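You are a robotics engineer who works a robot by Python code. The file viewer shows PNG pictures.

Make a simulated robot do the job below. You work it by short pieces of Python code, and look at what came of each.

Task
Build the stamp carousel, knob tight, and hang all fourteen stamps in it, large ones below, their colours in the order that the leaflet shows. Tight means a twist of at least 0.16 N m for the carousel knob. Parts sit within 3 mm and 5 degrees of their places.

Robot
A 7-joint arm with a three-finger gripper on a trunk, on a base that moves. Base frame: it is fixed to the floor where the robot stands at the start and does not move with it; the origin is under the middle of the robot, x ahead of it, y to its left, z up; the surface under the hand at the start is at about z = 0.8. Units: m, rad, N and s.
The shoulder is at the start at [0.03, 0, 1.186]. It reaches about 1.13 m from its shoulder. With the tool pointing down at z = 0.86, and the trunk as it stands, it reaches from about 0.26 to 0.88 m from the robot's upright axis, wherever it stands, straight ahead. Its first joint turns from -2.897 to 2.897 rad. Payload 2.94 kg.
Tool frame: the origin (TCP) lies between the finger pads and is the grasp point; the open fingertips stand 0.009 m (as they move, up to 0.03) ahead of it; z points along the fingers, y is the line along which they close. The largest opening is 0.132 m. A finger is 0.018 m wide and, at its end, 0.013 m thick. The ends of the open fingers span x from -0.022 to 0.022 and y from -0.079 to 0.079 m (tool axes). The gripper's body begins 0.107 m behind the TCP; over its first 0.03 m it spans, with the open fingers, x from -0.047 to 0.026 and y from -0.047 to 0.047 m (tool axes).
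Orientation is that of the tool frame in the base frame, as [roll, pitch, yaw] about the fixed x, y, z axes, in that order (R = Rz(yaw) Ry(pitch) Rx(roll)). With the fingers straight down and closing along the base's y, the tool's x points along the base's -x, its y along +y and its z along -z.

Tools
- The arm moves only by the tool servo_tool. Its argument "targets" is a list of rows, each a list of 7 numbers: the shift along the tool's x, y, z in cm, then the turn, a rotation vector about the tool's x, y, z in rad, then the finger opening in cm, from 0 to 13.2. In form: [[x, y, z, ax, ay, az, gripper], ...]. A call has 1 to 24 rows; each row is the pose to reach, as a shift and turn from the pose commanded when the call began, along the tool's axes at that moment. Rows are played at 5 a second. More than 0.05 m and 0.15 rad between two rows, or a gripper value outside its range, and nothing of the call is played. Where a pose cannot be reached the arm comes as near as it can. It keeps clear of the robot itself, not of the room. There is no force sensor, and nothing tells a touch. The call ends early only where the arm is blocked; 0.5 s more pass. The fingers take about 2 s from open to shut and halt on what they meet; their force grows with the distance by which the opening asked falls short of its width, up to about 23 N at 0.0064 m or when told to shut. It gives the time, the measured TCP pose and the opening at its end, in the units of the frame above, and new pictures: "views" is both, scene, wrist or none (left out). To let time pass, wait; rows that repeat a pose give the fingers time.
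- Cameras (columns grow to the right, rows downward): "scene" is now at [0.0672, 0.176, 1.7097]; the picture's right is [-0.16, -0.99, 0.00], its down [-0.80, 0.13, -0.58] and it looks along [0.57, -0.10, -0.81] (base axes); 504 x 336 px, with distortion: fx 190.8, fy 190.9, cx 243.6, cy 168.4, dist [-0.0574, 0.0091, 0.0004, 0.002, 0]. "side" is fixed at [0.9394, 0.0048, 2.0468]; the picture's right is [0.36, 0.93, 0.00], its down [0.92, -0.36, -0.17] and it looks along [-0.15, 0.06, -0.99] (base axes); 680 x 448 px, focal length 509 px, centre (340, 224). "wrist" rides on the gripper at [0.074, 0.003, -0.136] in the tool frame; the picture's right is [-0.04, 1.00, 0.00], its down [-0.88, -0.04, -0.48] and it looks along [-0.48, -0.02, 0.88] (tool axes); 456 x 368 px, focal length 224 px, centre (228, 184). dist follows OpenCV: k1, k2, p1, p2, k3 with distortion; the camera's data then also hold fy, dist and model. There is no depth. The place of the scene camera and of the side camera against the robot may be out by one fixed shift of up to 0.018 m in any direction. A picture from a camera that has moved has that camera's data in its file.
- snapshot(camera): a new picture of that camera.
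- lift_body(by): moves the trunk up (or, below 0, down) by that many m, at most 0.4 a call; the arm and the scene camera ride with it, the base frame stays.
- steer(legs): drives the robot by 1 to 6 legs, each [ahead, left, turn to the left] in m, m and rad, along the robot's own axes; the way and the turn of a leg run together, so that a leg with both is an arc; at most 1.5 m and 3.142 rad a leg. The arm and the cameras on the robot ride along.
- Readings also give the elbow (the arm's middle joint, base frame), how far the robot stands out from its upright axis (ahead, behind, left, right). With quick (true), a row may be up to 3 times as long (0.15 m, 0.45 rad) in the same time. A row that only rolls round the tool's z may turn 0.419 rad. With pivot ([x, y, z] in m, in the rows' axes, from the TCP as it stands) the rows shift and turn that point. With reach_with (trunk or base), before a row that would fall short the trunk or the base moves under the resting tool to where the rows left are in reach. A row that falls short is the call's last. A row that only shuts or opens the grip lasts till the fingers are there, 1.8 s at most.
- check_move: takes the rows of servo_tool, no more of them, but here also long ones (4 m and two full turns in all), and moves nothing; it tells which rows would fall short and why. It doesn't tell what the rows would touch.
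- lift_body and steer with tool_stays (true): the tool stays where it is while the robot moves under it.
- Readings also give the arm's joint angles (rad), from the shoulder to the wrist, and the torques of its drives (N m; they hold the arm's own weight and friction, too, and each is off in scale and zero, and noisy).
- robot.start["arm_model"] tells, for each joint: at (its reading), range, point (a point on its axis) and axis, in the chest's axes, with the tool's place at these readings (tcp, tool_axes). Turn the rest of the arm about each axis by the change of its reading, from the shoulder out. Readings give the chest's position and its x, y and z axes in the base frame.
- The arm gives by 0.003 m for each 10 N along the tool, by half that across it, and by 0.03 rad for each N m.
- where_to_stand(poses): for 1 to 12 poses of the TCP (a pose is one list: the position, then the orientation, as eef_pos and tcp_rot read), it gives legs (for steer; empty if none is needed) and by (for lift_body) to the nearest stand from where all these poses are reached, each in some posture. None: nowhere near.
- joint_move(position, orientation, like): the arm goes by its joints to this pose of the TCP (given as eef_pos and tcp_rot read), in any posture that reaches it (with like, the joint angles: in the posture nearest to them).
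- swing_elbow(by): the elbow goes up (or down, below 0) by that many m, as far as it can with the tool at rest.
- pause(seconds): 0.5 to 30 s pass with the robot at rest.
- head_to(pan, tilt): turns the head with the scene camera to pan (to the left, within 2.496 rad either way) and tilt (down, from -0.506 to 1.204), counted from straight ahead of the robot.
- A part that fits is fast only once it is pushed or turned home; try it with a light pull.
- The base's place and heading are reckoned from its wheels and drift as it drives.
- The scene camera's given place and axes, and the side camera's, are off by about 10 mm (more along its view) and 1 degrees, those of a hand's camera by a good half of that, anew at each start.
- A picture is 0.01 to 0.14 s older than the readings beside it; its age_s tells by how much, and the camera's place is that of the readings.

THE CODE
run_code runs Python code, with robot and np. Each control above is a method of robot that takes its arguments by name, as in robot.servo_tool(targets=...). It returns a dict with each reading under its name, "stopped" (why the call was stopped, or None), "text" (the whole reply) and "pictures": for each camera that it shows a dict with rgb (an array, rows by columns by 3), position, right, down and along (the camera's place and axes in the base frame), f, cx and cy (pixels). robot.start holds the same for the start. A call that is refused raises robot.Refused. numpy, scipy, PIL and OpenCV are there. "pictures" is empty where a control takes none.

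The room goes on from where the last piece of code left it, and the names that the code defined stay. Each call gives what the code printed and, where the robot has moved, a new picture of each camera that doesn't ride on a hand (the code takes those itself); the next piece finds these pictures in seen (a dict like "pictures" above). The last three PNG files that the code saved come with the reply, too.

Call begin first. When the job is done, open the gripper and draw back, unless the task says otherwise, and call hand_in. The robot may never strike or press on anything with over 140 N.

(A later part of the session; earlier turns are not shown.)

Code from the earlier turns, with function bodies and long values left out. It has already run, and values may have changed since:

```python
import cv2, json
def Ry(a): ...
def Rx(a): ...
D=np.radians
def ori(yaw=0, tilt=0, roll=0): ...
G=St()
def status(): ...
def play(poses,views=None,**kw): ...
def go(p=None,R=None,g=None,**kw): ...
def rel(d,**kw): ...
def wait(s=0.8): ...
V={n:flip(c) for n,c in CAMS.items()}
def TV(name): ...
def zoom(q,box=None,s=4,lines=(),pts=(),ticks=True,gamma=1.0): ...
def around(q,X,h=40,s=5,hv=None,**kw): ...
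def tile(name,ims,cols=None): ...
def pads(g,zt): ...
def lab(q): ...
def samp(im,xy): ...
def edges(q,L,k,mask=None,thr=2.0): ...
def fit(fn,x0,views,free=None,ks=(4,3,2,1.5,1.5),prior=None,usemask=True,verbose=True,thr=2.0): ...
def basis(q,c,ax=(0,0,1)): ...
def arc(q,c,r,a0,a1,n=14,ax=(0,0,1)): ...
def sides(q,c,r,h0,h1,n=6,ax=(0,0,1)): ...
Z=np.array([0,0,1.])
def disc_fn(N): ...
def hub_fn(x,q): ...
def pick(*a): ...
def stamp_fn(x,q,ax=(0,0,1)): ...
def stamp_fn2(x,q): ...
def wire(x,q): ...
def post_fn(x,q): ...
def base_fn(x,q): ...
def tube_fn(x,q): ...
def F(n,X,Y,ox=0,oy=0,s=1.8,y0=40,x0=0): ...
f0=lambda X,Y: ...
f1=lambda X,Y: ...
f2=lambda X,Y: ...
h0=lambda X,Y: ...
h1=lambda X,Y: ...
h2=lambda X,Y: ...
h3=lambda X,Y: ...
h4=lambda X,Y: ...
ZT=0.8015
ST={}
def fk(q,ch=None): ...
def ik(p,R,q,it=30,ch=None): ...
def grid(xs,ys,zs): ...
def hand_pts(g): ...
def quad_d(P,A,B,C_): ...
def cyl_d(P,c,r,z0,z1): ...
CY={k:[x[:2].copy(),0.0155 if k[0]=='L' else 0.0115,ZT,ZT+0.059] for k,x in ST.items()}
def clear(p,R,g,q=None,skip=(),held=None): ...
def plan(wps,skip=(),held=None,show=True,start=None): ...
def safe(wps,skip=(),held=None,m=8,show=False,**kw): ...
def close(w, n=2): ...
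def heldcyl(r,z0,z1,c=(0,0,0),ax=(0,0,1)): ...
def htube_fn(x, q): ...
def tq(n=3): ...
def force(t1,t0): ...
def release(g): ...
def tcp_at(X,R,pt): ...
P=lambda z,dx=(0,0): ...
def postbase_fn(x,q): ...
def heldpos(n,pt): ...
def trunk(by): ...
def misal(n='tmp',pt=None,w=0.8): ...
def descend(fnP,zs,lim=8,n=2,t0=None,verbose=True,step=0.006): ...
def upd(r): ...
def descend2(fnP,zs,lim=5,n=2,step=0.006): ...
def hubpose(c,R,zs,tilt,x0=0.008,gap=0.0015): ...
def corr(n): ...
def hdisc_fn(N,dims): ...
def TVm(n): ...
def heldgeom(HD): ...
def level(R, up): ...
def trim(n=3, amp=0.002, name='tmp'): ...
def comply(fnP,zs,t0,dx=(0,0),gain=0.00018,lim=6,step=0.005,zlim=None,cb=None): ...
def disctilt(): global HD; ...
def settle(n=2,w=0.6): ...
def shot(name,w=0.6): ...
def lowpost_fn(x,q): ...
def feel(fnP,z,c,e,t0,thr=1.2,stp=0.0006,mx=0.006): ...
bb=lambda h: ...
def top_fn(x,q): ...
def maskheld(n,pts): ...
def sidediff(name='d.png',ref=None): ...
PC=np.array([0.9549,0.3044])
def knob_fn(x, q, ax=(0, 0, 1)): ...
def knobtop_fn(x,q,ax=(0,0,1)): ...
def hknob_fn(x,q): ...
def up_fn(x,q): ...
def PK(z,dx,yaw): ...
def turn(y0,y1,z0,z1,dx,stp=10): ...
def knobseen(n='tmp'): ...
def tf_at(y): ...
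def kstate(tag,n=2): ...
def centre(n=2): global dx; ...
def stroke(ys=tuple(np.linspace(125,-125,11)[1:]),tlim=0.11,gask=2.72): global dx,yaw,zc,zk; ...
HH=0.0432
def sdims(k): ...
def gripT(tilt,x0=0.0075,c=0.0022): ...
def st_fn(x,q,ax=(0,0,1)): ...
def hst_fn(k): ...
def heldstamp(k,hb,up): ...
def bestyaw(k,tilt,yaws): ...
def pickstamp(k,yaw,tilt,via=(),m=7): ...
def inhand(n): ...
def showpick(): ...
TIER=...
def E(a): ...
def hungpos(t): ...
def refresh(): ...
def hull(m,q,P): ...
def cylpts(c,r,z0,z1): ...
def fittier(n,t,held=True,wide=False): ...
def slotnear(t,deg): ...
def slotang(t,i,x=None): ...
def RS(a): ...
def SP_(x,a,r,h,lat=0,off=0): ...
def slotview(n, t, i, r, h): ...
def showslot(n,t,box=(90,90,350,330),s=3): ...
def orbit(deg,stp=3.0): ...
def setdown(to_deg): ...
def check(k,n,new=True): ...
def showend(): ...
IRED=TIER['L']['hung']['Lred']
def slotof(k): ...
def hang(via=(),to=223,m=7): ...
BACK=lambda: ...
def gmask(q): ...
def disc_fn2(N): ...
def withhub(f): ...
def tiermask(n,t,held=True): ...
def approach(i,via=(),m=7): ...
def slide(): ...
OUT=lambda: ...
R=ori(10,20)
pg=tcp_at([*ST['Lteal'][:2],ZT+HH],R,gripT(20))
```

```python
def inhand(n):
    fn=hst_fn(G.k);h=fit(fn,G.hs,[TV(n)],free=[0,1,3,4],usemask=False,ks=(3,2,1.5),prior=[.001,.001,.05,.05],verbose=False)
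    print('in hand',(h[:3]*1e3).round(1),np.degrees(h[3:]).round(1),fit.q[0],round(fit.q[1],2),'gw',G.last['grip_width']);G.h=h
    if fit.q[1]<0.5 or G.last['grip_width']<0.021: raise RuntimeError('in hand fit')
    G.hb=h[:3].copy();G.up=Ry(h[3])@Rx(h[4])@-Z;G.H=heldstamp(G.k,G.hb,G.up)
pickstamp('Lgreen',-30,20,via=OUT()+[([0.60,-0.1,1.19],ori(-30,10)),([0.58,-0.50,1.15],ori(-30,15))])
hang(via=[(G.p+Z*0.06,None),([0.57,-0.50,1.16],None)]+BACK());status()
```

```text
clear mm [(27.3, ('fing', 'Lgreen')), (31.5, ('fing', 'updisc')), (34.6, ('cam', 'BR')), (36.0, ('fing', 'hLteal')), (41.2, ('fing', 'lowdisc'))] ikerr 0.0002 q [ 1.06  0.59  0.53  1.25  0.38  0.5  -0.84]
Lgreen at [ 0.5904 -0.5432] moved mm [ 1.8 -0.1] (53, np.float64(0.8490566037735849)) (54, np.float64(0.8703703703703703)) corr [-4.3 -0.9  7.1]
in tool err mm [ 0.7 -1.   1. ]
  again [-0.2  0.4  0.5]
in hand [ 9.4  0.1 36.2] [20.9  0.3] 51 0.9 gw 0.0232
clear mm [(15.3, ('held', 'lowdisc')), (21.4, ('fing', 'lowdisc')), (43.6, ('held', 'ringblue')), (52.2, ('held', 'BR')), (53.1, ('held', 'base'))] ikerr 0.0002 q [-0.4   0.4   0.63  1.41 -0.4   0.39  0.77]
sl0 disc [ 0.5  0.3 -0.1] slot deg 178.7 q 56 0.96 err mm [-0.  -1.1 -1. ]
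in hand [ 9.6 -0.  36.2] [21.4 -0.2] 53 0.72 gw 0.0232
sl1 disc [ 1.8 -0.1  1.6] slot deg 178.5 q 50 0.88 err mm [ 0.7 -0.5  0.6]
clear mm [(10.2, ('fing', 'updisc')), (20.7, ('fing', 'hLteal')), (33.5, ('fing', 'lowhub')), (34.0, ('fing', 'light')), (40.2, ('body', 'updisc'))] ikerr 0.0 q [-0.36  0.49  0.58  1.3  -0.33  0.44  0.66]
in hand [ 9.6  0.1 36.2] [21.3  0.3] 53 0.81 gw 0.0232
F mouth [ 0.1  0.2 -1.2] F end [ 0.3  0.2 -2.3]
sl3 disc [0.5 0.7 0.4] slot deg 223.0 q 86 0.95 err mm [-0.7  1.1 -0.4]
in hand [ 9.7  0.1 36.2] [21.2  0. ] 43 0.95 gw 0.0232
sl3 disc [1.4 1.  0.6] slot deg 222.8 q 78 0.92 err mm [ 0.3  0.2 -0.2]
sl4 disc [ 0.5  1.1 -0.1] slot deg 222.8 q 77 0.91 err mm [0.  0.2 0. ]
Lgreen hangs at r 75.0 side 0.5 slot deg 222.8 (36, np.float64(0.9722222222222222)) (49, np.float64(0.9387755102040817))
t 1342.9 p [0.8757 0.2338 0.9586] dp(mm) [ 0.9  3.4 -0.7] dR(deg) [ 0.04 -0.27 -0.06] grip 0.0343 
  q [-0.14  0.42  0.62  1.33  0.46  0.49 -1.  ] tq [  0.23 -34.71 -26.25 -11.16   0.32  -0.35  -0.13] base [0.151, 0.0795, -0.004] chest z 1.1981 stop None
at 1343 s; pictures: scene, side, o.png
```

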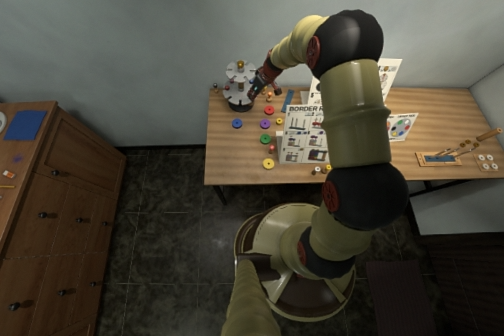

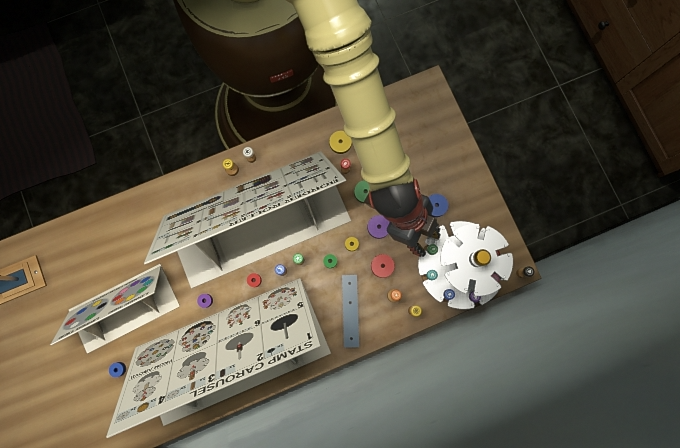

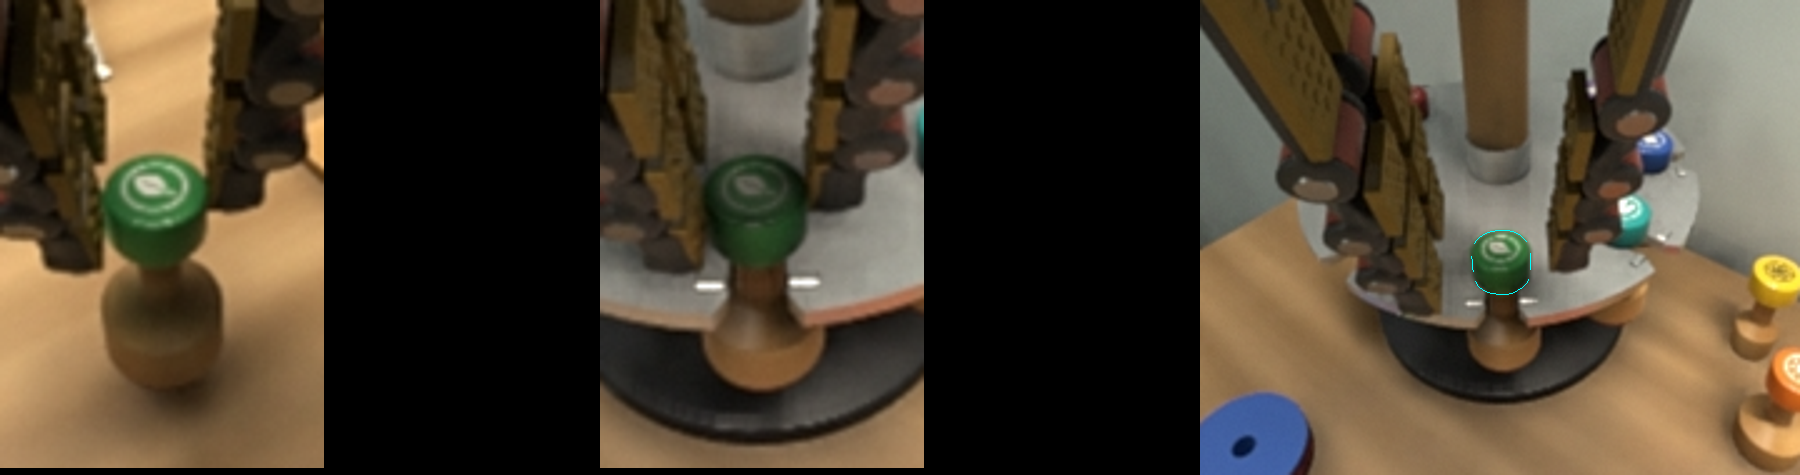

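```python
def pickfit(n,k,x,ks):
    q=V[n];q.pop('mask',None);m=gmask(q).astype(np.uint8).copy();d0=np.linalg.norm(q['position'][:2]-x[:2])
    for kk,c in CY.items():
        if kk!=k and (kk in ST or kk in('lowdisc',)) and np.linalg.norm(q['position'][:2]-c[0])<d0 and np.linalg.norm(c[0]-x[:2])<0.2: hull(m,q,cylpts(c[0],c[1]+0.0015,c[2],c[3]))
    q['mask']=m>0;return fit(st_fn,x,[n],free=[0,1],ks=ks,verbose=False)
def pickstamp(k,yaw,tilt,via=(),m=7,op=3.8):
    R=ori(yaw,tilt);hb=gripT(tilt);x=np.array([*ST[k][:2],ZT,*sdims(k)])
    pg=lambda:tcp_at([*x[:2],ZT+HH],R,hb)
    safe([*via,(pg()+Z*0.09,R,op),(pg()+Z*0.04,R)],show=True,m=m)
    shot('pk0');x=pickfit('pk0',k,x,(4,3,2,1.5));q0=fit.q
    if np.linalg.norm(x[:2]-ST[k][:2])>0.005 or q0[1]<0.55: raise RuntimeError('stamp fit 0')
    go(pg()+corr('pk0')+Z*0.019,step=0.012)
    shot('pk1');x=pickfit('pk1',k,x,(3,2,1.5));q1=fit.q
    print(k,'at',x[:2],'moved mm',((x[:2]-ST[k][:2])*1e3).round(1),q0[0],round(q0[1],2),q1[0],round(q1[1],2),'corr',(corr('pk1')*1e3).round(1))
    if np.linalg.norm(x[:2]-ST[k][:2])>0.005 or q1[1]<0.55: raise RuntimeError('stamp fit')
    go(pg()+corr('pk1'),step=0.006)
    for it in range(3):
        shot('pk2');x=pickfit('pk2',k,x,(3,2,1.5));tp,tR=V['pk2']['tcp2'];h0=tR.T@(np.array([*x[:2],ZT+HH])-tp);e=h0-hb
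        print('in tool err mm',(e*1e3).round(1))
        if (abs(e[0])<0.001 and abs(e[1])<0.0008 and abs((tR@e)[2])<0.0009) or it==2: break
        rel(tR@e*0.85)
    play([(G.p,G.R,2.7),(G.p,G.R,2.2),(G.p,G.R,1.75),(G.p,G.R,1.75)]);wait(0.5)
    rel([0,0,0.02],step=0.005);shot('pk3');del CY[k]
    G.k=k;G.tilt=tilt;G.hs=np.array([h0[0],0,h0[2],D(tilt),0]);inhand('pk3')
R=ori(-90,20)
pickstamp('Lyellow',-90,20,via=OUT()+[([0.58,0.1,1.19],ori(-45,15)),([0.53,-0.08,1.12],R)])
showpick()
```

```text
clear mm [(27.3, ('fing', 'Lyellow')), (29.8, ('cam', 'BR')), (34.2, ('fing', 'updisc')), (38.1, ('fing', 'hLgreen')), (43.0, ('fing', 'lowdisc'))] ikerr 0.0002 q [ 0.29 -0.14  0.99  1.88 -0.86  0.45  2.07]
Lyellow at [ 0.5338 -0.1181] moved mm [-0.2 -1.4] 49 0.82 47 0.85 corr [-3.3  1.   4.1]
in tool err mm [-0.9 -0.2  0.5]
in hand [ 9.2  0.2 36.2] [20.4  0.2] 48 0.88 gw 0.0231
at 1362 s; pictures: scene, side, o.png
```

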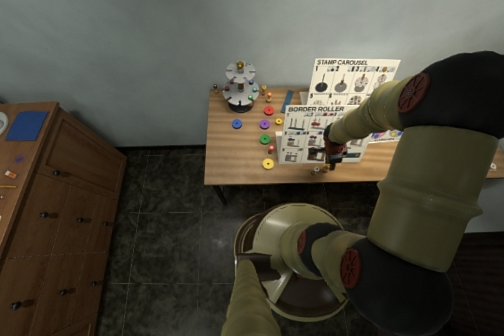

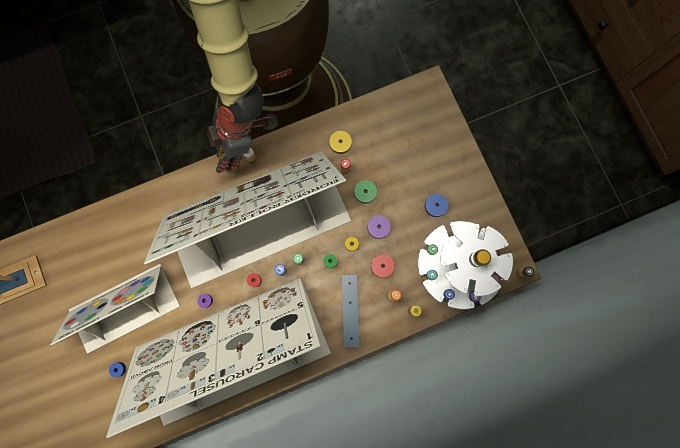

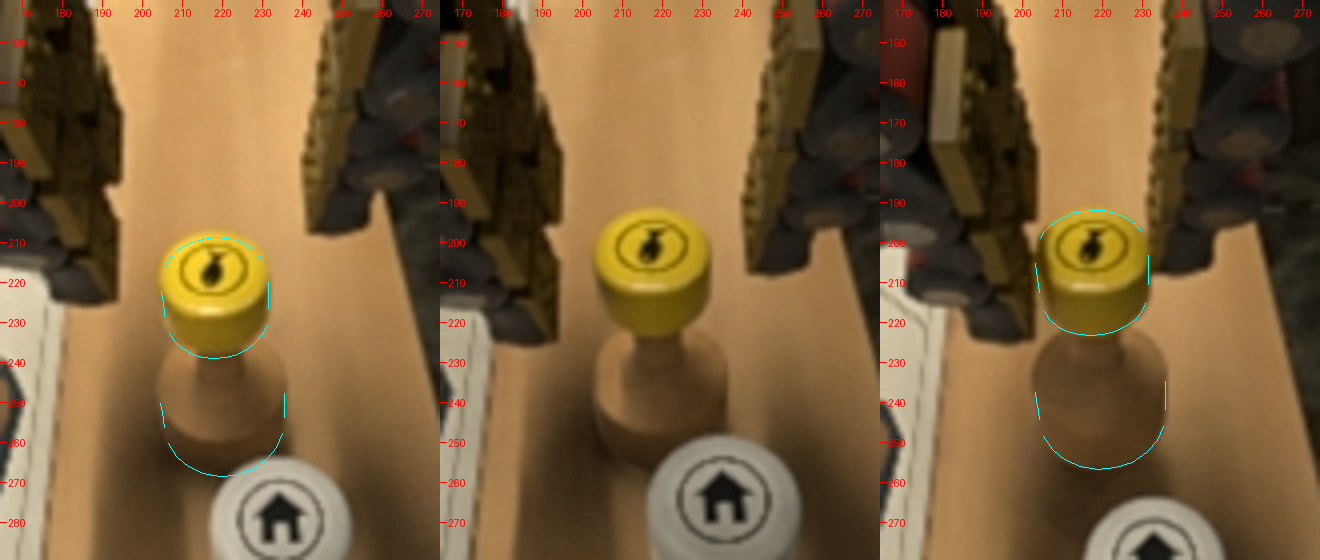

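```python
hang(via=[(G.p+Z*0.07,None),([0.53,-0.08,1.14],None),([0.58,0.12,1.20],ori(-45,15))]+BACK()[1:]);status()
```

```text
clear mm [(15.3, ('held', 'lowdisc')), (21.2, ('fing', 'lowdisc')), (29.6, ('held', 'Swhite')), (41.3, ('fing', 'Swhite')), (43.4, ('held', 'BR'))] ikerr 0.0 q [-0.4   0.42  0.62  1.41 -0.39  0.39  0.78]
sl0 disc [0.8 0.3 0.1] slot deg 177.9 q 55 0.87 err mm [-0.4 -3.  -0.4]
in hand [ 9.3 -0.  36.2] [21.  -0.5] 50 0.7 gw 0.0231
sl1 disc [0.4 0.3 0. ] slot deg 178.1 q 51 0.9 err mm [ 0.   0.1 -0.5]
clear mm [(10.5, ('fing', 'updisc')), (19.1, ('fing', 'hLgreen')), (34.1, ('fing', 'lowhub')), (34.2, ('body', 'updisc'))] ikerr 0.0 q [-0.37  0.51  0.59  1.29 -0.35  0.44  0.69]
in hand [ 9.3  0.3 36.2] [21.2 -0.2] 52 0.75 gw 0.0231
F mouth [ 0.8 -0.1 -1.4] F end [ 1.3 -0.1 -2.7]
sl3 disc [0.3 1.4 0.4] slot deg 223.3 q 80 0.91 err mm [ 2.7  0.9 -0.9]
in hand [ 9.3  0.2 36.2] [21.1 -0.2] 50 0.84 gw 0.0231
sl3 disc [ 0.3  1.2 -0.2] slot deg 223.5 q 81 0.91 err mm [-0.3  0.3  0.5]
sl4 disc [0.8 1.6 0. ] slot deg 223.4 q 77 0.88 err mm [-0.1 -0.  -0.1]
Lyellow hangs at r 74.9 side 0.5 slot deg 223.2 (34, np.float64(0.9705882352941176)) (50, np.float64(0.96))
t 1394.9 p [0.8783 0.2304 0.9583] dp(mm) [ 2.4  0.1 -0.1] dR(deg) [0.18 0.08 0.23] grip 0.0351 
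  q [-0.14  0.44  0.62  1.32  0.44  0.49 -0.98] tq [ -0.36 -34.78 -26.55 -10.96   0.32  -0.29  -0.13] base [0.151, 0.0795, -0.004] chest z 1.2039 stop None
at 1395 s; pictures: scene, side, o.png
```

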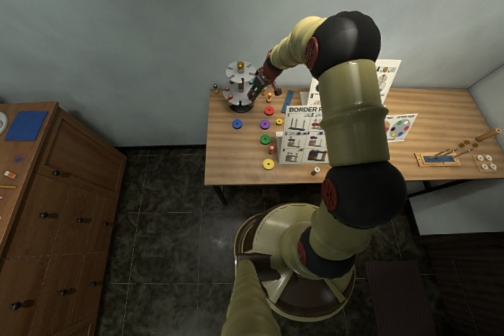

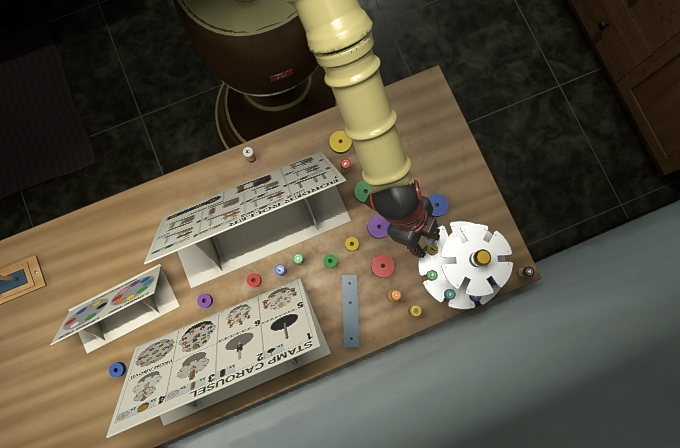

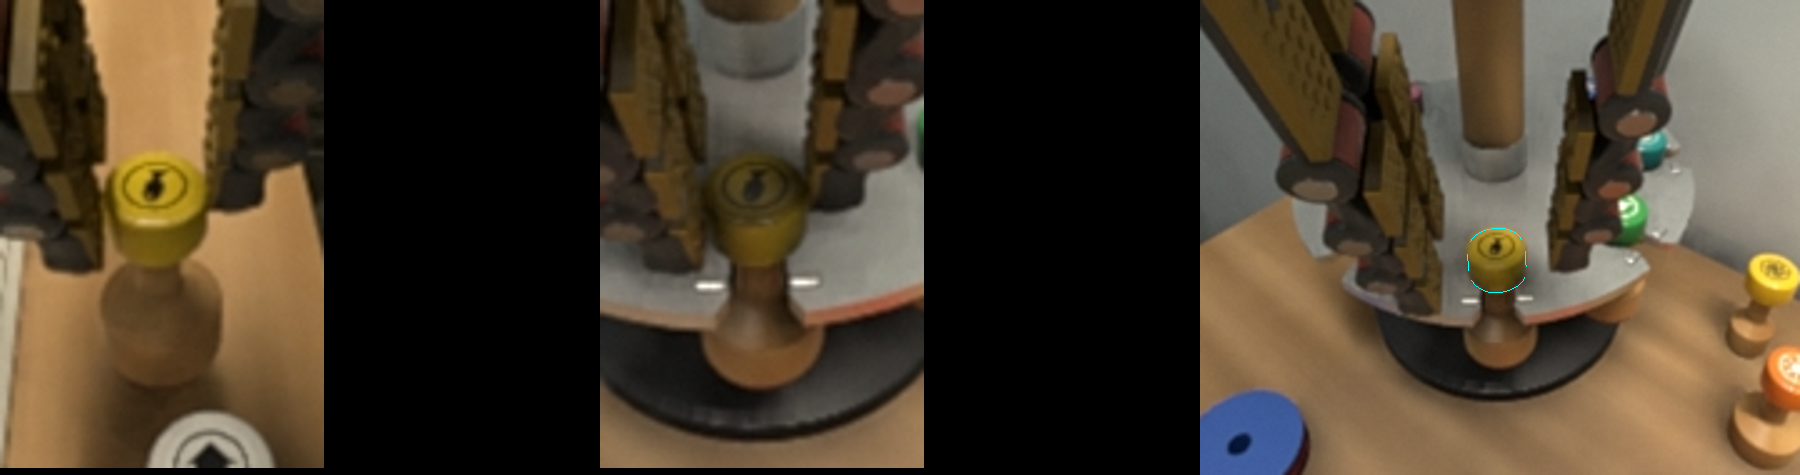

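```python
pickstamp('Lorange',50,20,via=[(G.p+E(G.a)*0.025+Z*0.02,None),([0.90,0.15,0.99],ori(50,20))])
G.open=3.3
approach(slotof(G.k),via=[(G.p+Z*0.02+[-0.005,-0.012,0],None),([0.92,0.12,0.97],None),([0.83,0.21,0.98],ori(20,20))])
slide();setdown(np.degrees(G.a));showend();status()
```

```text
clear mm [(18.5, ('fing', 'lowdisc')), (23.4, ('cam', 'BR')), (27.3, ('fing', 'Lorange')), (30.6, ('fing', 'hLgreen')), (34.4, ('fing', 'hLyellow'))] ikerr 0.0001 q [ 0.01  0.74  0.51  1.01  0.42  0.71 -1.18]
Lorange at [0.965  0.1451] moved mm [ 0.1 -0.7] 46 0.78 46 0.8 corr [-1.1 -2.3  1.6]
in tool err mm [-0.8  0.7  0.5]
in hand [ 9.1  0.1 36.2] [20.4 -0.4] 50 0.86 gw 0.0235
clear mm [(6.4, ('cam', 'BR')), (15.3, ('held', 'lowdisc')), (21.1, ('fing', 'lowdisc')), (31.9, ('held', 'ringred')), (39.0, ('held', 'Syellow'))] ikerr 0.0002 q [-0.4   0.4   0.64  1.41 -0.41  0.39  0.78]
clear mm [(6.4, ('cam', 'BR')), (15.3, ('held', 'lowdisc')), (21.1, ('fing', 'lowdisc')), (31.9, ('held', 'ringred')), (39.0, ('held', 'Syellow'))] ikerr 0.0002 q [-0.4   0.4   0.64  1.41 -0.41  0.39  0.78]
Traceback (most recent call last):
  File "code82", line 4, in <module>
    approach(slotof(G.k),via=[(G.p+Z*0.02+[-0.005,-0.012,0],None),([0.92,0.12,0.97],None),([0.83,0.21,0.98],ori(20,20))])
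    ~~~~~~~~^^^^^^^^^^^^^^^^^^^^^^^^^^^^^^^^^^^^^^^^^^^^^^^^^^^^^^^^^^^^^^^^^^^^^^^^^^^^^^^^^^^^^^^^^^^^^^^^^^^^^^^^^^^^^
  File "code76", line 16, in approach
    safe([*via,(p+E(a)*0.02+Z*0.04,R),(p,R)],held=G.H,show=True,m=m,step=0.035,astep=0.11)
    ~~~~^^^^^^^^^^^^^^^^^^^^^^^^^^^^^^^^^^^^^^^^^^^^^^^^^^^^^^^^^^^^^^^^^^^^^^^^^^^^^^^^^^
  File "code22", line 76, in safe
    plan(wps,skip,held,True);raise RuntimeError('clearance')
                             ^^^^^^^^^^^^^^^^^^^^^^^^^^^^^^^
RuntimeError: clearance
at 1408 s; pictures: scene, side
```

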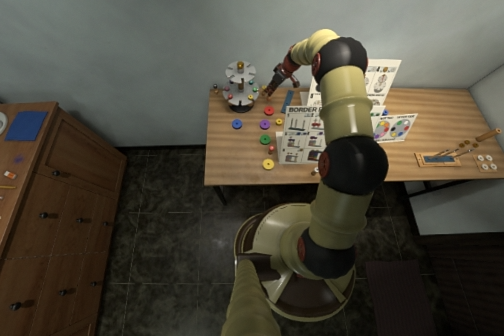

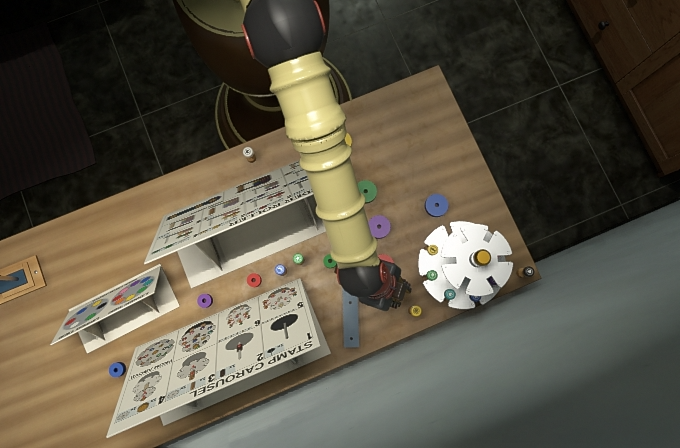

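```python
approach(slotof(G.k),via=[(G.p+Z*0.02+[-0.005,-0.012,0],None),([0.93,0.12,1.04],None),([0.84,0.21,1.04],ori(20,20)),([0.81,0.30,1.02],ori(0,20))])
slide();setdown(np.degrees(G.a));showend();status()
```

```text
clear mm [(15.3, ('held', 'lowdisc')), (21.1, ('fing', 'lowdisc')), (31.9, ('held', 'ringred')), (33.4, ('fing', 'updisc')), (39.0, ('held', 'Syellow'))] ikerr 0.0001 q [-0.4   0.39  0.67  1.39 -0.4   0.4   0.78]
sl0 disc [ 0.4  0.4 -0.1] slot deg 178.7 q 53 0.92 err mm [-1.1 -2.3 -1.5]
in hand [ 9.4 -0.1 36.2] [21.6 -0.8] 50 0.72 gw 0.0235
sl1 disc [0.7 0.3 0.1] slot deg 178.4 q 51 0.9 err mm [ 1.3 -0.6  1.2]
clear mm [(11.1, ('fing', 'updisc')), (20.5, ('fing', 'hLyellow')), (22.7, ('fing', 'hLred')), (34.0, ('fing', 'lowhub')), (41.0, ('body', 'updisc'))] ikerr 0.0 q [-0.37  0.5   0.61  1.28 -0.37  0.43  0.7 ]
in hand [ 9.4  0.2 36.2] [21.7 -0.7] 51 0.8 gw 0.0235
F mouth [ 0.5 -0.  -1.6] F end [ 0.4  0.2 -2.1]
sl3 disc [ 0.8  0.2 -0.1] slot deg 178.6 q 75 0.89 err mm [ 0.6 -1.   0.4]
in hand [ 9.3  0.2 36.2] [21.6 -0.4] 44 0.95 gw 0.0235
sl3 disc [ 1.3 -0.3 -0.2] slot deg 178.7 q 72 0.92 err mm [-0.2  0.4 -0. ]
sl4 disc [ 1.1 -0.3  0.3] slot deg 178.7 q 66 0.91 err mm [ 0.6 -0.   0.2]
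Lorange hangs at r 75.3 side 0.3 slot deg 178.4 (34, np.float64(0.7941176470588235)) (53, np.float64(0.9433962264150944))
t 1432.9 p [0.8467 0.3078 0.9584] dp(mm) [-0.   1.9 -0.5] dR(deg) [ 0.22 -0.38  0.29] grip 0.0328 
  q [-0.39  0.39  0.65  1.37 -0.41  0.4   0.75] tq [  0.22 -33.97 -26.23 -10.86  -0.31  -0.57  -0.16] base [0.151, 0.0795, -0.004] chest z 1.2076 stop None
at 1433 s; pictures: scene, side, o.png
```

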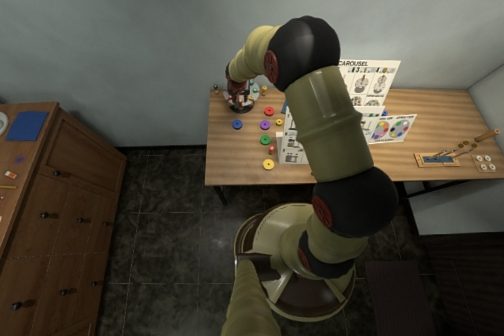

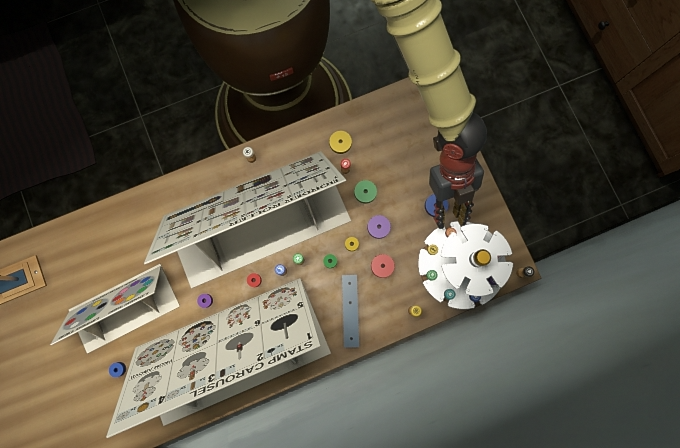

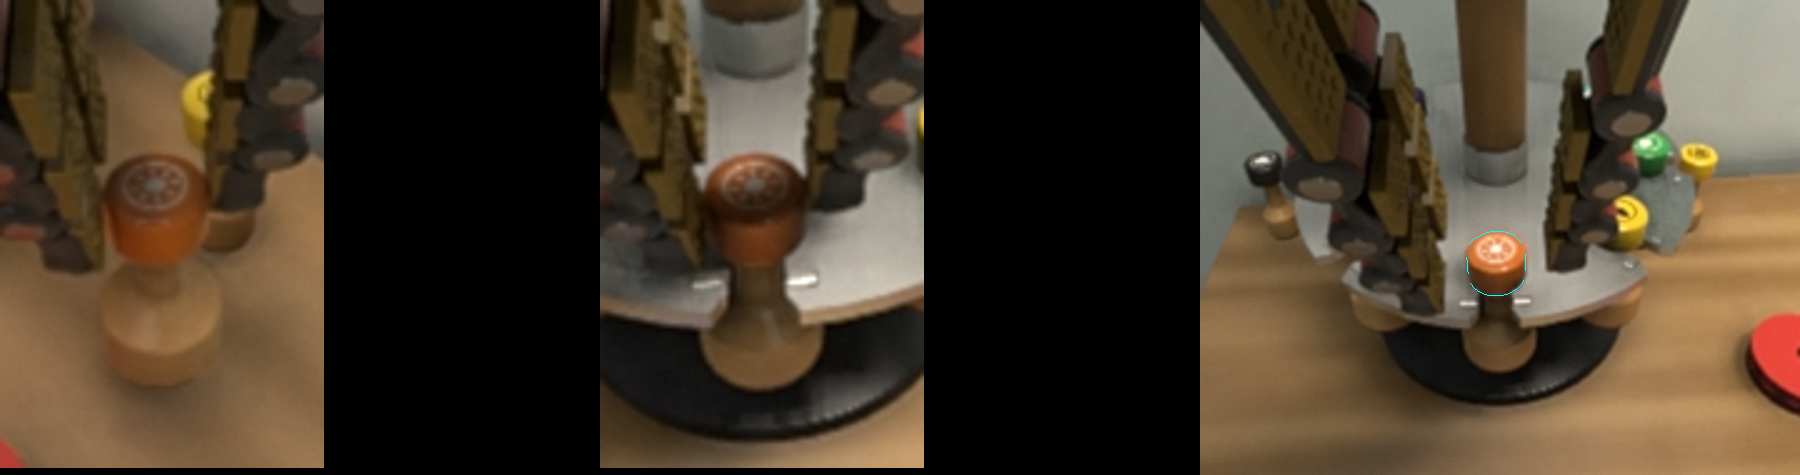

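```python
safe([(G.p+E(G.a)*0.03+Z*0.02,None,8),([0.82,0.30,1.10],ori(5,25)),([0.88,0.30,1.09],ori(5,30))],show=True);shot('w0')
best=None
for a in np.arange(0,60,5):
    TIER['S']['x'][3]=D(a);x,qq=fittier('w0','S',held=False)
    if best is None or qq[0]*qq[1]>best[0]: best=(qq[0]*qq[1],x,qq)
TIER['S']['x'][3]=best[1][3];G.x=best[1];print(best,np.degrees(best[1][3]),np.degrees(slotang('L',IRED)))
showslot('w0','S',(110,120,340,330),3.5).save('o.png')
bestyaw('Sred',20,[-100,-80,-60,-45,-30,0]);bestyaw('Sblue',20,[-110,-90,-70,70,90,110]);bestyaw('Sblue',12,[-110,-90,-70,70,90,110]);bestyaw('Syellow',20,[0,20,40,60]);bestyaw('Sblack',20,[-60,-40,-20,0]);bestyaw('Swhite',20,[-90,-70,30,50])
```

```text
clear mm [(39.2, ('fing', 'updisc')), (44.7, ('fing', 'hLred')), (45.0, ('fing', 'lowdisc')), (45.9, ('fing', 'knob')), (47.3, ('fing', 'hLorange'))] ikerr 0.0002 q [-0.35  0.26  0.56  1.41 -0.32  0.41  0.53]
(np.float64(129.0), array([0.9566, 0.3043, 1.0187, 0.1828, 0.0725, 0.042 , 0.006 ]), (150, np.float64(0.86))) 10.47117244099859 133.40061606970812
Sred (-100, 1, ('fing', 'BR'), np.float64(0.0), array([-0.5,  0.7,  2.5]))
Sred (-80, 11, ('fing', 'BR'), np.float64(0.0), array([-0.7,  0.6,  2.4]))
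Sred (-60, 7, ('fing', 'BR'), np.float64(0.0), array([-0.9,  0.5,  2.2]))
Sred (-45, 1, ('fing', 'BR'), np.float64(0.0), array([-1. ,  0.4,  2. ]))
Sred (-30, -2, ('fing', 'BR'), np.float64(0.0), array([-1. ,  0.3,  1.7]))
Sred (0, -3, ('fing', 'BR'), np.float64(0.0), array([-0.5,  0.1,  0.7]))
Sblue (-110, 14, ('fing', 'SC'), np.float64(0.0), array([-0.5,  0.8,  2.1]))
Sblue (-90, 16, ('fing', 'SC'), np.float64(0.0), array([-0.6,  0.7,  1.9]))
Sblue (-70, 12, ('body', 'BR'), np.float64(0.0), array([-0.6,  0.5,  1.6]))
Sblue (70, 2, ('cam', 'BR'), np.float64(0.0), array([ 0.5,  0.8, -2. ]))
Sblue (90, 11, ('fing', 'Sgreen'), np.float64(0.0), array([ 0.4,  0.9, -2.2]))
Sblue (110, 19, ('fing', 'SC'), np.float64(0.0), array([ 0.3,  1. , -2.5]))
Sblue (-110, 13, ('fing', 'SC'), np.float64(0.0), array([-0.3,  0.8,  2. ]))
Sblue (-90, 16, ('fing', 'SC'), np.float64(0.0), array([-0.3,  0.7,  1.7]))
Sblue (-70, 14, ('fing', 'SC'), np.float64(0.0), array([-0.3,  0.6,  1.3]))
Sblue (70, 3, ('fing', 'Sgreen'), np.float64(0.0), array([ 0.3,  0.7, -1.8]))
Sblue (90, 10, ('fing', 'Sgreen'), np.float64(0.0), array([ 0.3,  0.8, -2.1]))
Sblue (110, 18, ('fing', 'SC'), np.float64(0.0), array([ 0.2,  0.9, -2.4]))
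Syellow (0, 0, ('fing', 'lowdisc'), np.float64(0.0), array([-0.1,  0.5,  0.2]))
Syellow (20, 6, ('fing', 'lowdisc'), np.float64(0.0), array([ 0.2,  0.5, -0.4]))
Syellow (40, 4, ('fing', 'lowdisc'), np.float64(0.0), array([ 0.4,  0.7, -0.9]))
Syellow (60, 4, ('fing', 'lowdisc'), np.float64(0.0), array([ 0.4,  0.8, -1.3]))
Sblack (-60, -7, ('fing', 'wall'), np.float64(0.052), array([-0.3,  1.3,  1.7]))
Sblack (-40, -5, ('fing', 'wall'), np.float64(0.027), array([-0.3,  1.3,  1.3]))
Sblack (-20, 0, ('fing', 'wall'), np.float64(0.0), array([-0.3,  1.1,  1. ]))
Sblack (0, 9, ('fing', 'wall'), np.float64(0.0), array([-0.2,  0.8,  0.6]))
Swhite (-90, 37, ('fing', 'BR'), np.float64(0.0), array([-0.9,  0.5,  2.2]))
Swhite (-70, 39, ('fing', 'BR'), np.float64(0.0), array([-0.9,  0.4,  1.9]))
Swhite (30, 45, ('fing', 'BR'), np.float64(0.0), array([ 1. ,  0.4, -2.1]))
Swhite (50, 41, ('fing', 'BR'), np.float64(0.0), array([ 0.9,  0.5, -2.4]))
at 1437 s; pictures: scene, side, o.png
```

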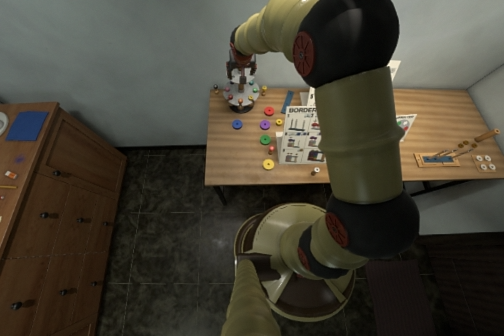

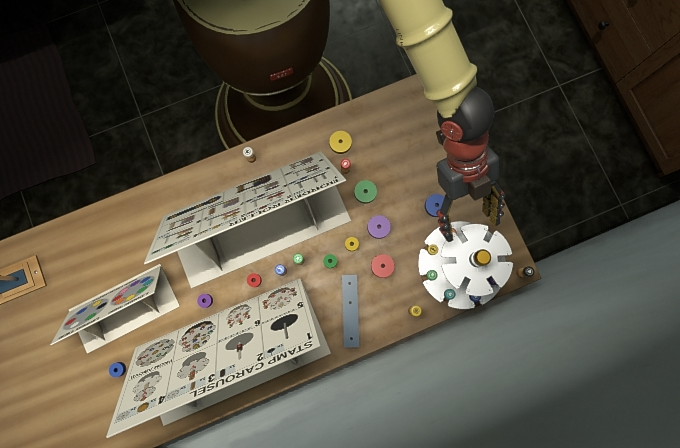

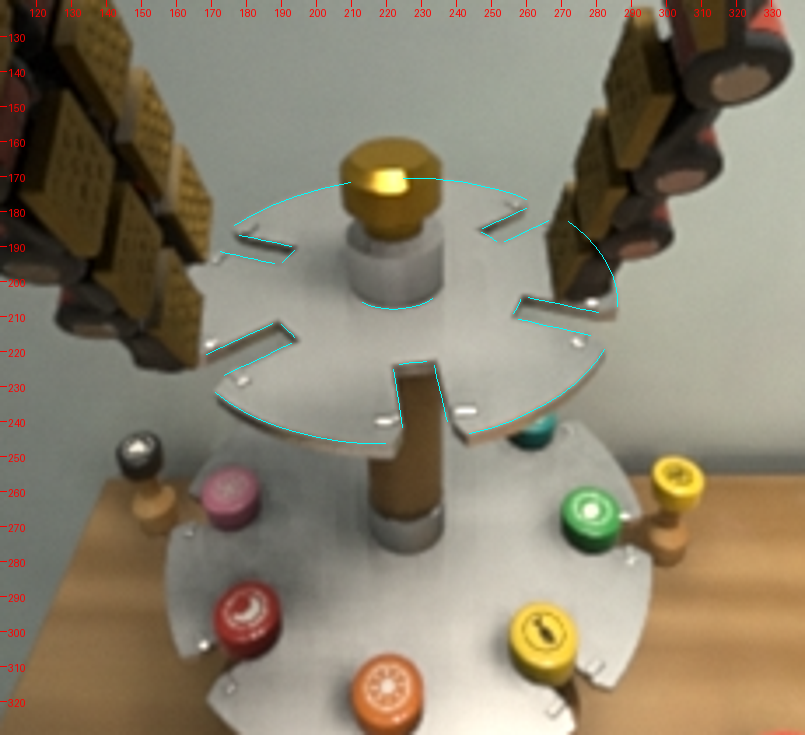

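```python
edge=np.array([[.571,.107,.803],[.722,.112,1.065]])
def edge_fn(x,q): return [np.linspace([x[0],x[1],0.803],[x[2],x[3],1.065],40)[3:-2]]
ex=fit(edge_fn,[.571,.107,.722,.112],['c0','c9','c20','c5','c6','c8','h0','h1'],ks=(4,3,2,1.5),prior=[.01]*4)
sce=np.array([[.843,-.049,.803],[.998,-.044,1.066]]);scb=np.array([[.843,-.049,.803],[.857,-.468,.803]])
tile('o.png',[zoom(n,(200,100,456,368),2,lines=[(np.linspace(*edge,20),'cyan'),(edge_fn(ex,None)[0],'magenta')],ticks=False) for n in('c0','c20','c5')]+[zoom('h1',(0,100,256,368),2,lines=[(np.linspace(*edge,20),'cyan'),(edge_fn(ex,None)[0],'magenta')],ticks=False)]+[zoom(n,(60,100,316,368),2,lines=[(np.linspace(*sce,20),'cyan'),(np.linspace(*scb,20),'cyan')],ticks=False) for n in('f1','i0')],3)
```

```text
fit [0.5673 0.1069 0.7181 0.1126] n 213 med 0.12 in 0.98
at 1437 s; pictures: o.png
```

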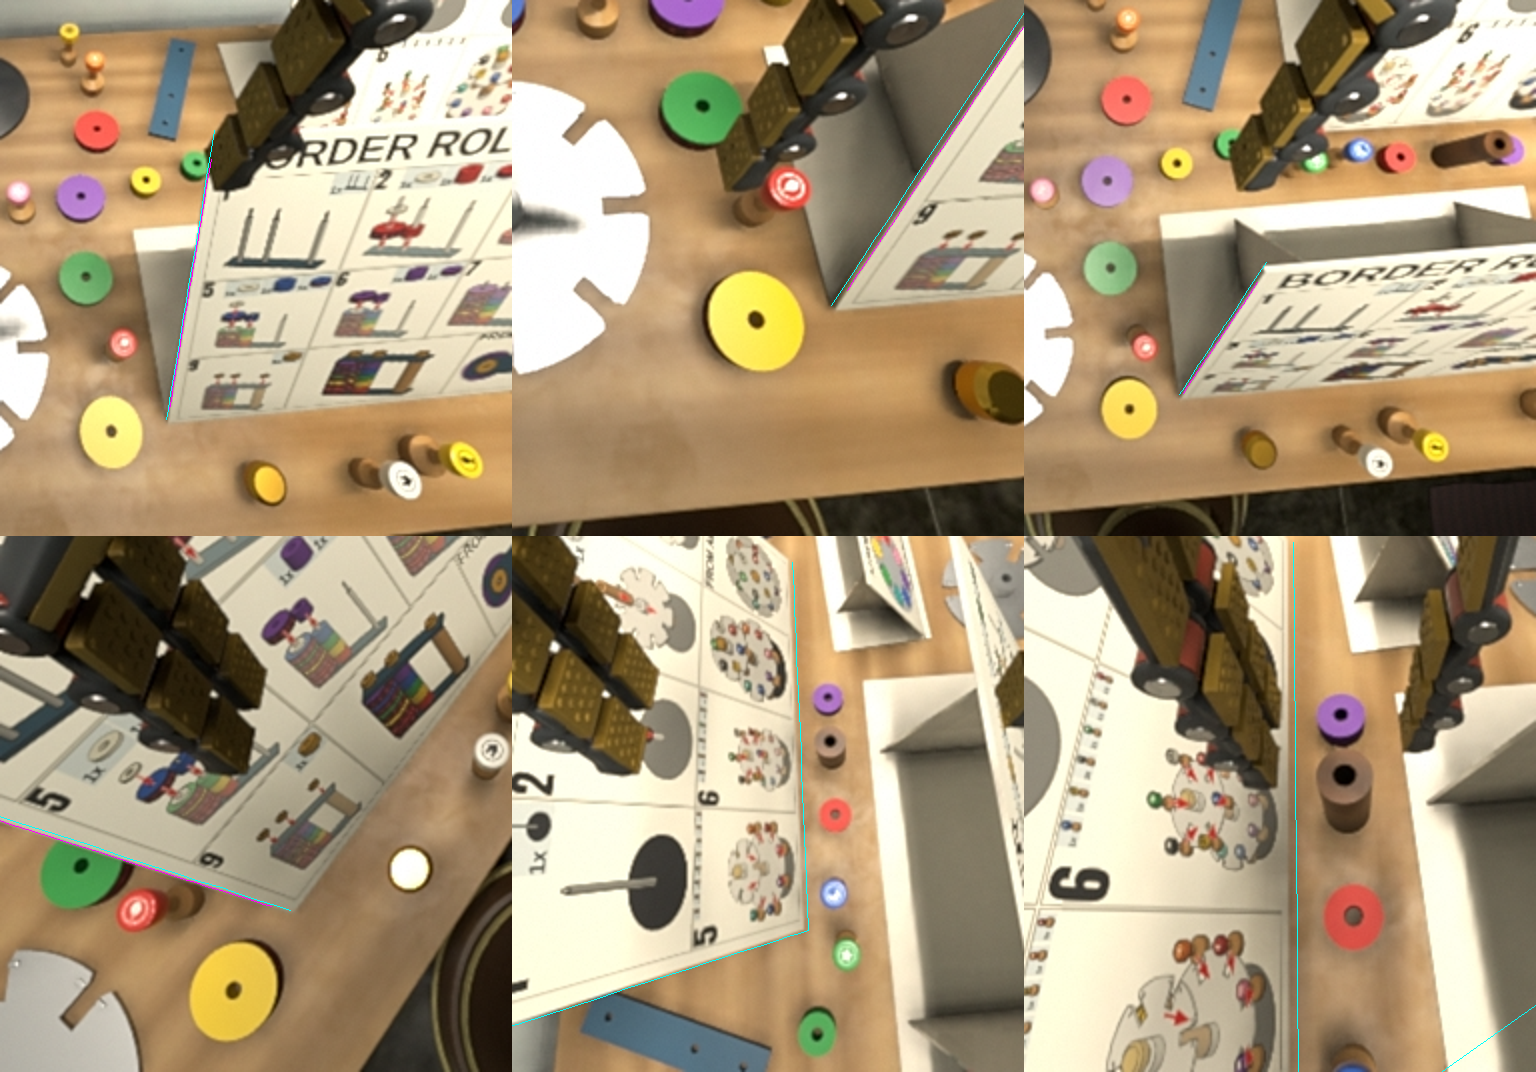

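```python
def adir(yaw,sl): return Z-sl*E(D(yaw))
def besty(k,tilts,yaws,sls=(0,0.4),op=3.4,top=4):
    out=[]
    for tilt in tilts:
      for y in yaws:
        R=ori(y,tilt);pg=tcp_at([*ST[k][:2],ZT+HH],R,gripT(tilt))
        q,e=ik(pg,R,ik(pg+Z*0.15,ori(y*0.5,0),np.array([-np.arctan2(pg[1]-0.08,pg[0]-0.177),0.4,0.4,1.5,0,0.8,0]),60)[0],60)
        if e>0.001: continue
        for sl in sls:
            c=min([clear(pg+adir(y,sl)*h,R,op,q if h==0 else None,skip=[k,'table'])[0] for h in(0,0.02,0.04,0.065,0.09)]);out.append((round(c[0]*1e3,1),tilt,y,sl,c[1:],tuple(q[4:].round(1).tolist())))
    for o in sorted(out,reverse=True)[:top]: print(k,o)
besty('Sred',(20,26),range(-100,-49,10));besty('Syellow',(20,26),range(10,91,10));besty('Sblack',(20,26),range(-20,21,10));besty('Sblue',(20,),(-110,-100,-90,-80,100,110,120),top=5);besty('Sgreen',(20,),(-110,-100,-90,-80,-70))
def pickstamp(k,yaw,tilt,via=(),m=7,op=3.8,sl=0):
    R=ori(yaw,tilt);hb=gripT(tilt);x=np.array([*ST[k][:2],ZT,*sdims(k)]);ad=adir(yaw,sl);G.ad=ad
    pg=lambda:tcp_at([*x[:2],ZT+HH],R,hb)
    safe([*via,(pg()+ad*0.09,R,op),(pg()+ad*0.045,R)],show=True,m=m)
    shot('pk0');x=pickfit('pk0',k,x,(4,3,2,1.5));q0=fit.q
    if np.linalg.norm(x[:2]-ST[k][:2])>0.005 or q0[1]<0.55: raise RuntimeError('stamp fit 0')
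    go(pg()+corr('pk0')+ad*0.019,step=0.010)
    shot('pk1');x=pickfit('pk1',k,x,(3,2,1.5));q1=fit.q
    print(k,'at',x[:2],'moved mm',((x[:2]-ST[k][:2])*1e3).round(1),q0[0],round(q0[1],2),q1[0],round(q1[1],2),'corr',(corr('pk1')*1e3).round(1))
    if np.linalg.norm(x[:2]-ST[k][:2])>0.005 or q1[1]<0.55: raise RuntimeError('stamp fit')
    go(pg()+corr('pk1'),step=0.005)
    for it in range(3):
        shot('pk2');x=pickfit('pk2',k,x,(3,2,1.5));tp,tR=V['pk2']['tcp2'];h0=tR.T@(np.array([*x[:2],ZT+HH])-tp);e=h0-hb
        print('in tool err mm',(e*1e3).round(1))
        if (abs(e[0])<0.001 and abs(e[1])<0.0008 and abs((tR@e)[2])<0.0009) or it==2: break
        rel(tR@e*0.85)
    play([(G.p,G.R,2.7),(G.p,G.R,2.2),(G.p,G.R,1.75),(G.p,G.R,1.75)]);wait(0.5)
    rel([0,0,0.004],step=0.004);rel(ad*0.016,step=0.005);shot('pk3');del CY[k]
    G.k=k;G.tilt=tilt;G.hs=np.array([h0[0],0,h0[2],D(tilt),0]);inhand('pk3')
```

```text
Sred (24.7, 26, -100, 0.4, ('fing', 'BR'), (-0.6, 0.8, 2.6))
Sred (20.8, 26, -90, 0.4, ('fing', 'BR'), (-0.7, 0.7, 2.5))
Sred (20.7, 20, -100, 0.4, ('body', 'BR'), (-0.5, 0.7, 2.5))
Sred (20.2, 20, -90, 0.4, ('fing', 'BR'), (-0.6, 0.6, 2.4))
Syellow (12.4, 26, 80, 0.4, ('fing', 'lowdisc'), (0.5, 1.1, -1.7))
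Syellow (10.1, 20, 80, 0.4, ('fing', 'lowdisc'), (0.4, 1.0, -1.6))
Syellow (9.6, 26, 80, 0, ('fing', 'lowdisc'), (0.5, 1.1, -1.7))
Syellow (9.3, 26, 70, 0.4, ('fing', 'lowdisc'), (0.6, 0.9, -1.6))
Sblack (14.3, 26, 10, 0.4, ('fing', 'wall'), (-0.2, 0.6, 0.4))
Sblack (14.3, 26, 10, 0, ('fing', 'wall'), (-0.2, 0.6, 0.4))
Sblack (13.1, 20, 10, 0.4, ('fing', 'wall'), (-0.1, 0.8, 0.3))
Sblack (13.1, 20, 10, 0, ('fing', 'wall'), (-0.1, 0.8, 0.3))
Sblue (20.5, 20, 110, 0.4, ('fing', 'Sgreen'), (0.3, 1.0, -2.5))
Sblue (20.5, 20, 110, 0, ('fing', 'Sgreen'), (0.3, 1.0, -2.5))
Sblue (19.6, 20, -80, 0.4, ('fing', 'SC'), (-0.6, 0.6, 1.8))
Sblue (19.6, 20, -80, 0, ('fing', 'SC'), (-0.6, 0.6, 1.8))
Sblue (19.0, 20, 120, 0.4, ('fing', 'Sgreen'), (0.3, 1.1, -2.6))
Sgreen (15.0, 20, -80, 0.4, ('body', 'BR'), (-0.6, 0.6, 1.9))
Sgreen (15.0, 20, -80, 0, ('fing', 'Sblue'), (-0.6, 0.6, 1.9))
Sgreen (10.1, 20, -90, 0.4, ('fing', 'Sblue'), (-0.6, 0.7, 2.0))
Sgreen (10.1, 20, -90, 0, ('fing', 'Sblue'), (-0.6, 0.7, 2.0))
at 1437 s; pictures: none, as the robot has not moved
```

```python
JRED=slotnear('S',190)
pickstamp('Sred',-90,20,via=[([0.78,0.31,1.12],ori(0,15),3.4),([0.66,0.30,1.05],ori(-70,15))],op=3.4,sl=0.4)
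approach(slotof(G.k),via=[(G.p+G.ad*0.08,None),([0.66,0.30,1.08],ori(-70,20)),([0.76,0.30,1.12],ori(0,20))])
tile('o.png',[zoom('pk3',(175,150,265,280),4),showslot('sl1','S',(110,110,340,290),3)])
```

```text
clear mm [(29.3, ('fing', 'BR')), (38.4, ('fing', 'Sred')), (43.5, ('fing', 'updisc')), (45.5, ('fing', 'knob')), (51.9, ('body', 'BR'))] ikerr 0.0002 q [-0.38  0.17  0.81  1.65 -0.51  0.71  2.37]
Sred at [0.633 0.147] moved mm [-0.1 -0.8] 44 0.93 44 0.82 corr [-1.  -1.   1.9]
in tool err mm [ 0.4 -0.7 -0.3]
in hand [10.   0.  35.5] [20.3  0.8] 48 0.92 gw 0.0241
clear mm [(15.6, ('held', 'updisc')), (21.0, ('fing', 'BR')), (21.9, ('fing', 'updisc')), (33.9, ('held', 'ringyellow')), (34.2, ('held', 'BR'))] ikerr 0.0002 q [-0.3   0.33  0.5   1.42 -0.05  0.54  0.17]
sl0 disc [ 0.   0.2 -0. ] slot deg 191.7 q 37 0.78 err mm [-1.8 -0.6 -1.2]
in hand [10.2 -0.1 35.5] [19.9  0.8] 54 0.89 gw 0.0241
sl1 disc [ 0.6  0.9 -0. ] slot deg 191.9 q 41 0.83 err mm [ 0.4 -1.6  0.4]
sl1 disc [ 0.1  0.2 -0. ] slot deg 191.8 q 39 0.85 err mm [ 1.  -0.6 -0.2]
at 1466 s; pictures: scene, side, o.png
```

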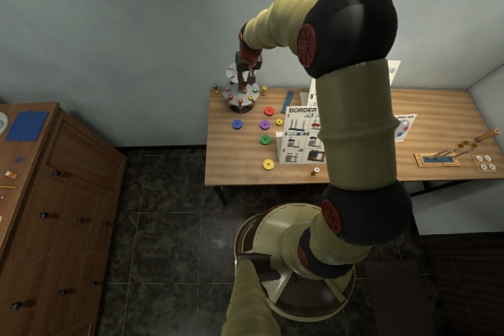

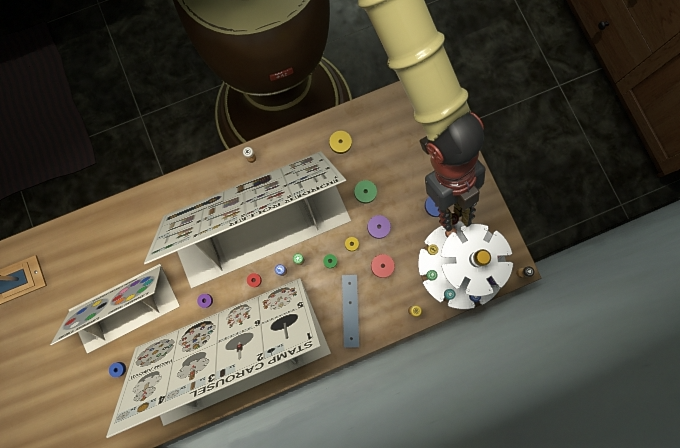

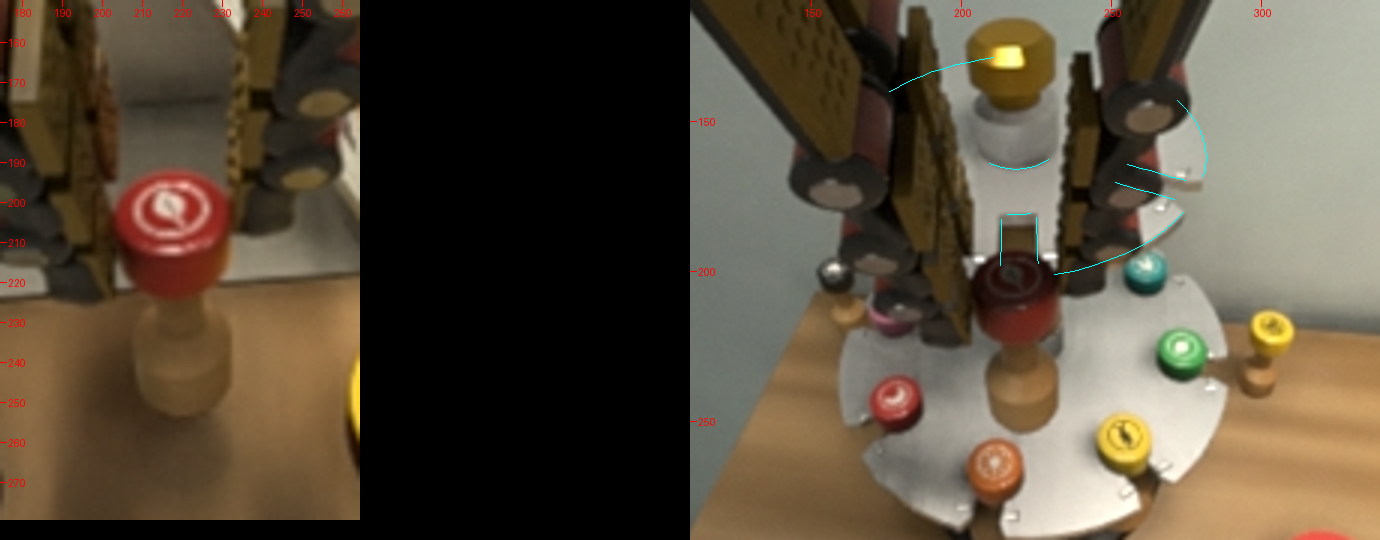

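```python
TIER['S']['x'][2]=1.0196;TIER['S']['x'][3]=D(11.0)
x,a,e,qq=slotview('sl1','S',G.i,TIER['S']['R']+0.020,0.008);G.a=a;G.x=x;G.r=TIER['S']['R']+0.020+e[0]
if abs(e[1])>0.0005: rel(-0.7*e[1]*E(a+np.pi/2))
G.open=3.2
slide();setdown(232);showend();status()
```

```text
sl1 disc [0.9 0.2 0. ] slot deg 191.5 q 39 0.82 err mm [ 1.7 -0.4  0.5]
clear mm [(7.3, ('fing', 'knob')), (11.0, ('fing', 'uphub')), (17.3, ('fing', 'post')), (31.6, ('fing', 'light'))] ikerr 0.0002 q [-0.29  0.45  0.45  1.27 -0.03  0.62  0.11]
in hand [10.3  0.  35.5] [20.3  0.8] 49 0.88 gw 0.0241
F mouth [ 0.5  0.6 -2. ] F end [ 1.   0.4 -2.5]
sl3 disc [ 0.5  0.7 -0.3] slot deg 230.6 q 63 0.78 err mm [1.1 1.4 0.3]
in hand [10.2 -0.2 35.5] [20.4  1.4] 50 0.82 gw 0.0241
sl3 disc [1.1 1.1 0. ] slot deg 231.9 q 61 0.85 err mm [ 0.3 -0.4  1.6]
sl4 disc [-0.1  0.9  0.1] slot deg 231.9 q 67 0.88 err mm [-0.3 -0.4 -0.8]
Sred hangs at r 47.9 side -0.3 slot deg 232.1 (31, np.float64(0.967741935483871)) (33, np.float64(0.9090909090909091))
t 1489.1 p [0.9071 0.242  1.0799] dp(mm) [ 1.4 -0.3 -1.4] dR(deg) [ 0.05 -0.15  0.03] grip 0.0316 
  q [-0.13  0.44  0.45  1.22  0.36  0.8  -1.  ] tq [ -0.23 -36.12 -27.38 -12.66   0.47  -0.24  -0.12] base [0.151, 0.0795, -0.004] chest z 1.2068 stop None
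at 1489 s; pictures: scene, side, o.png
```

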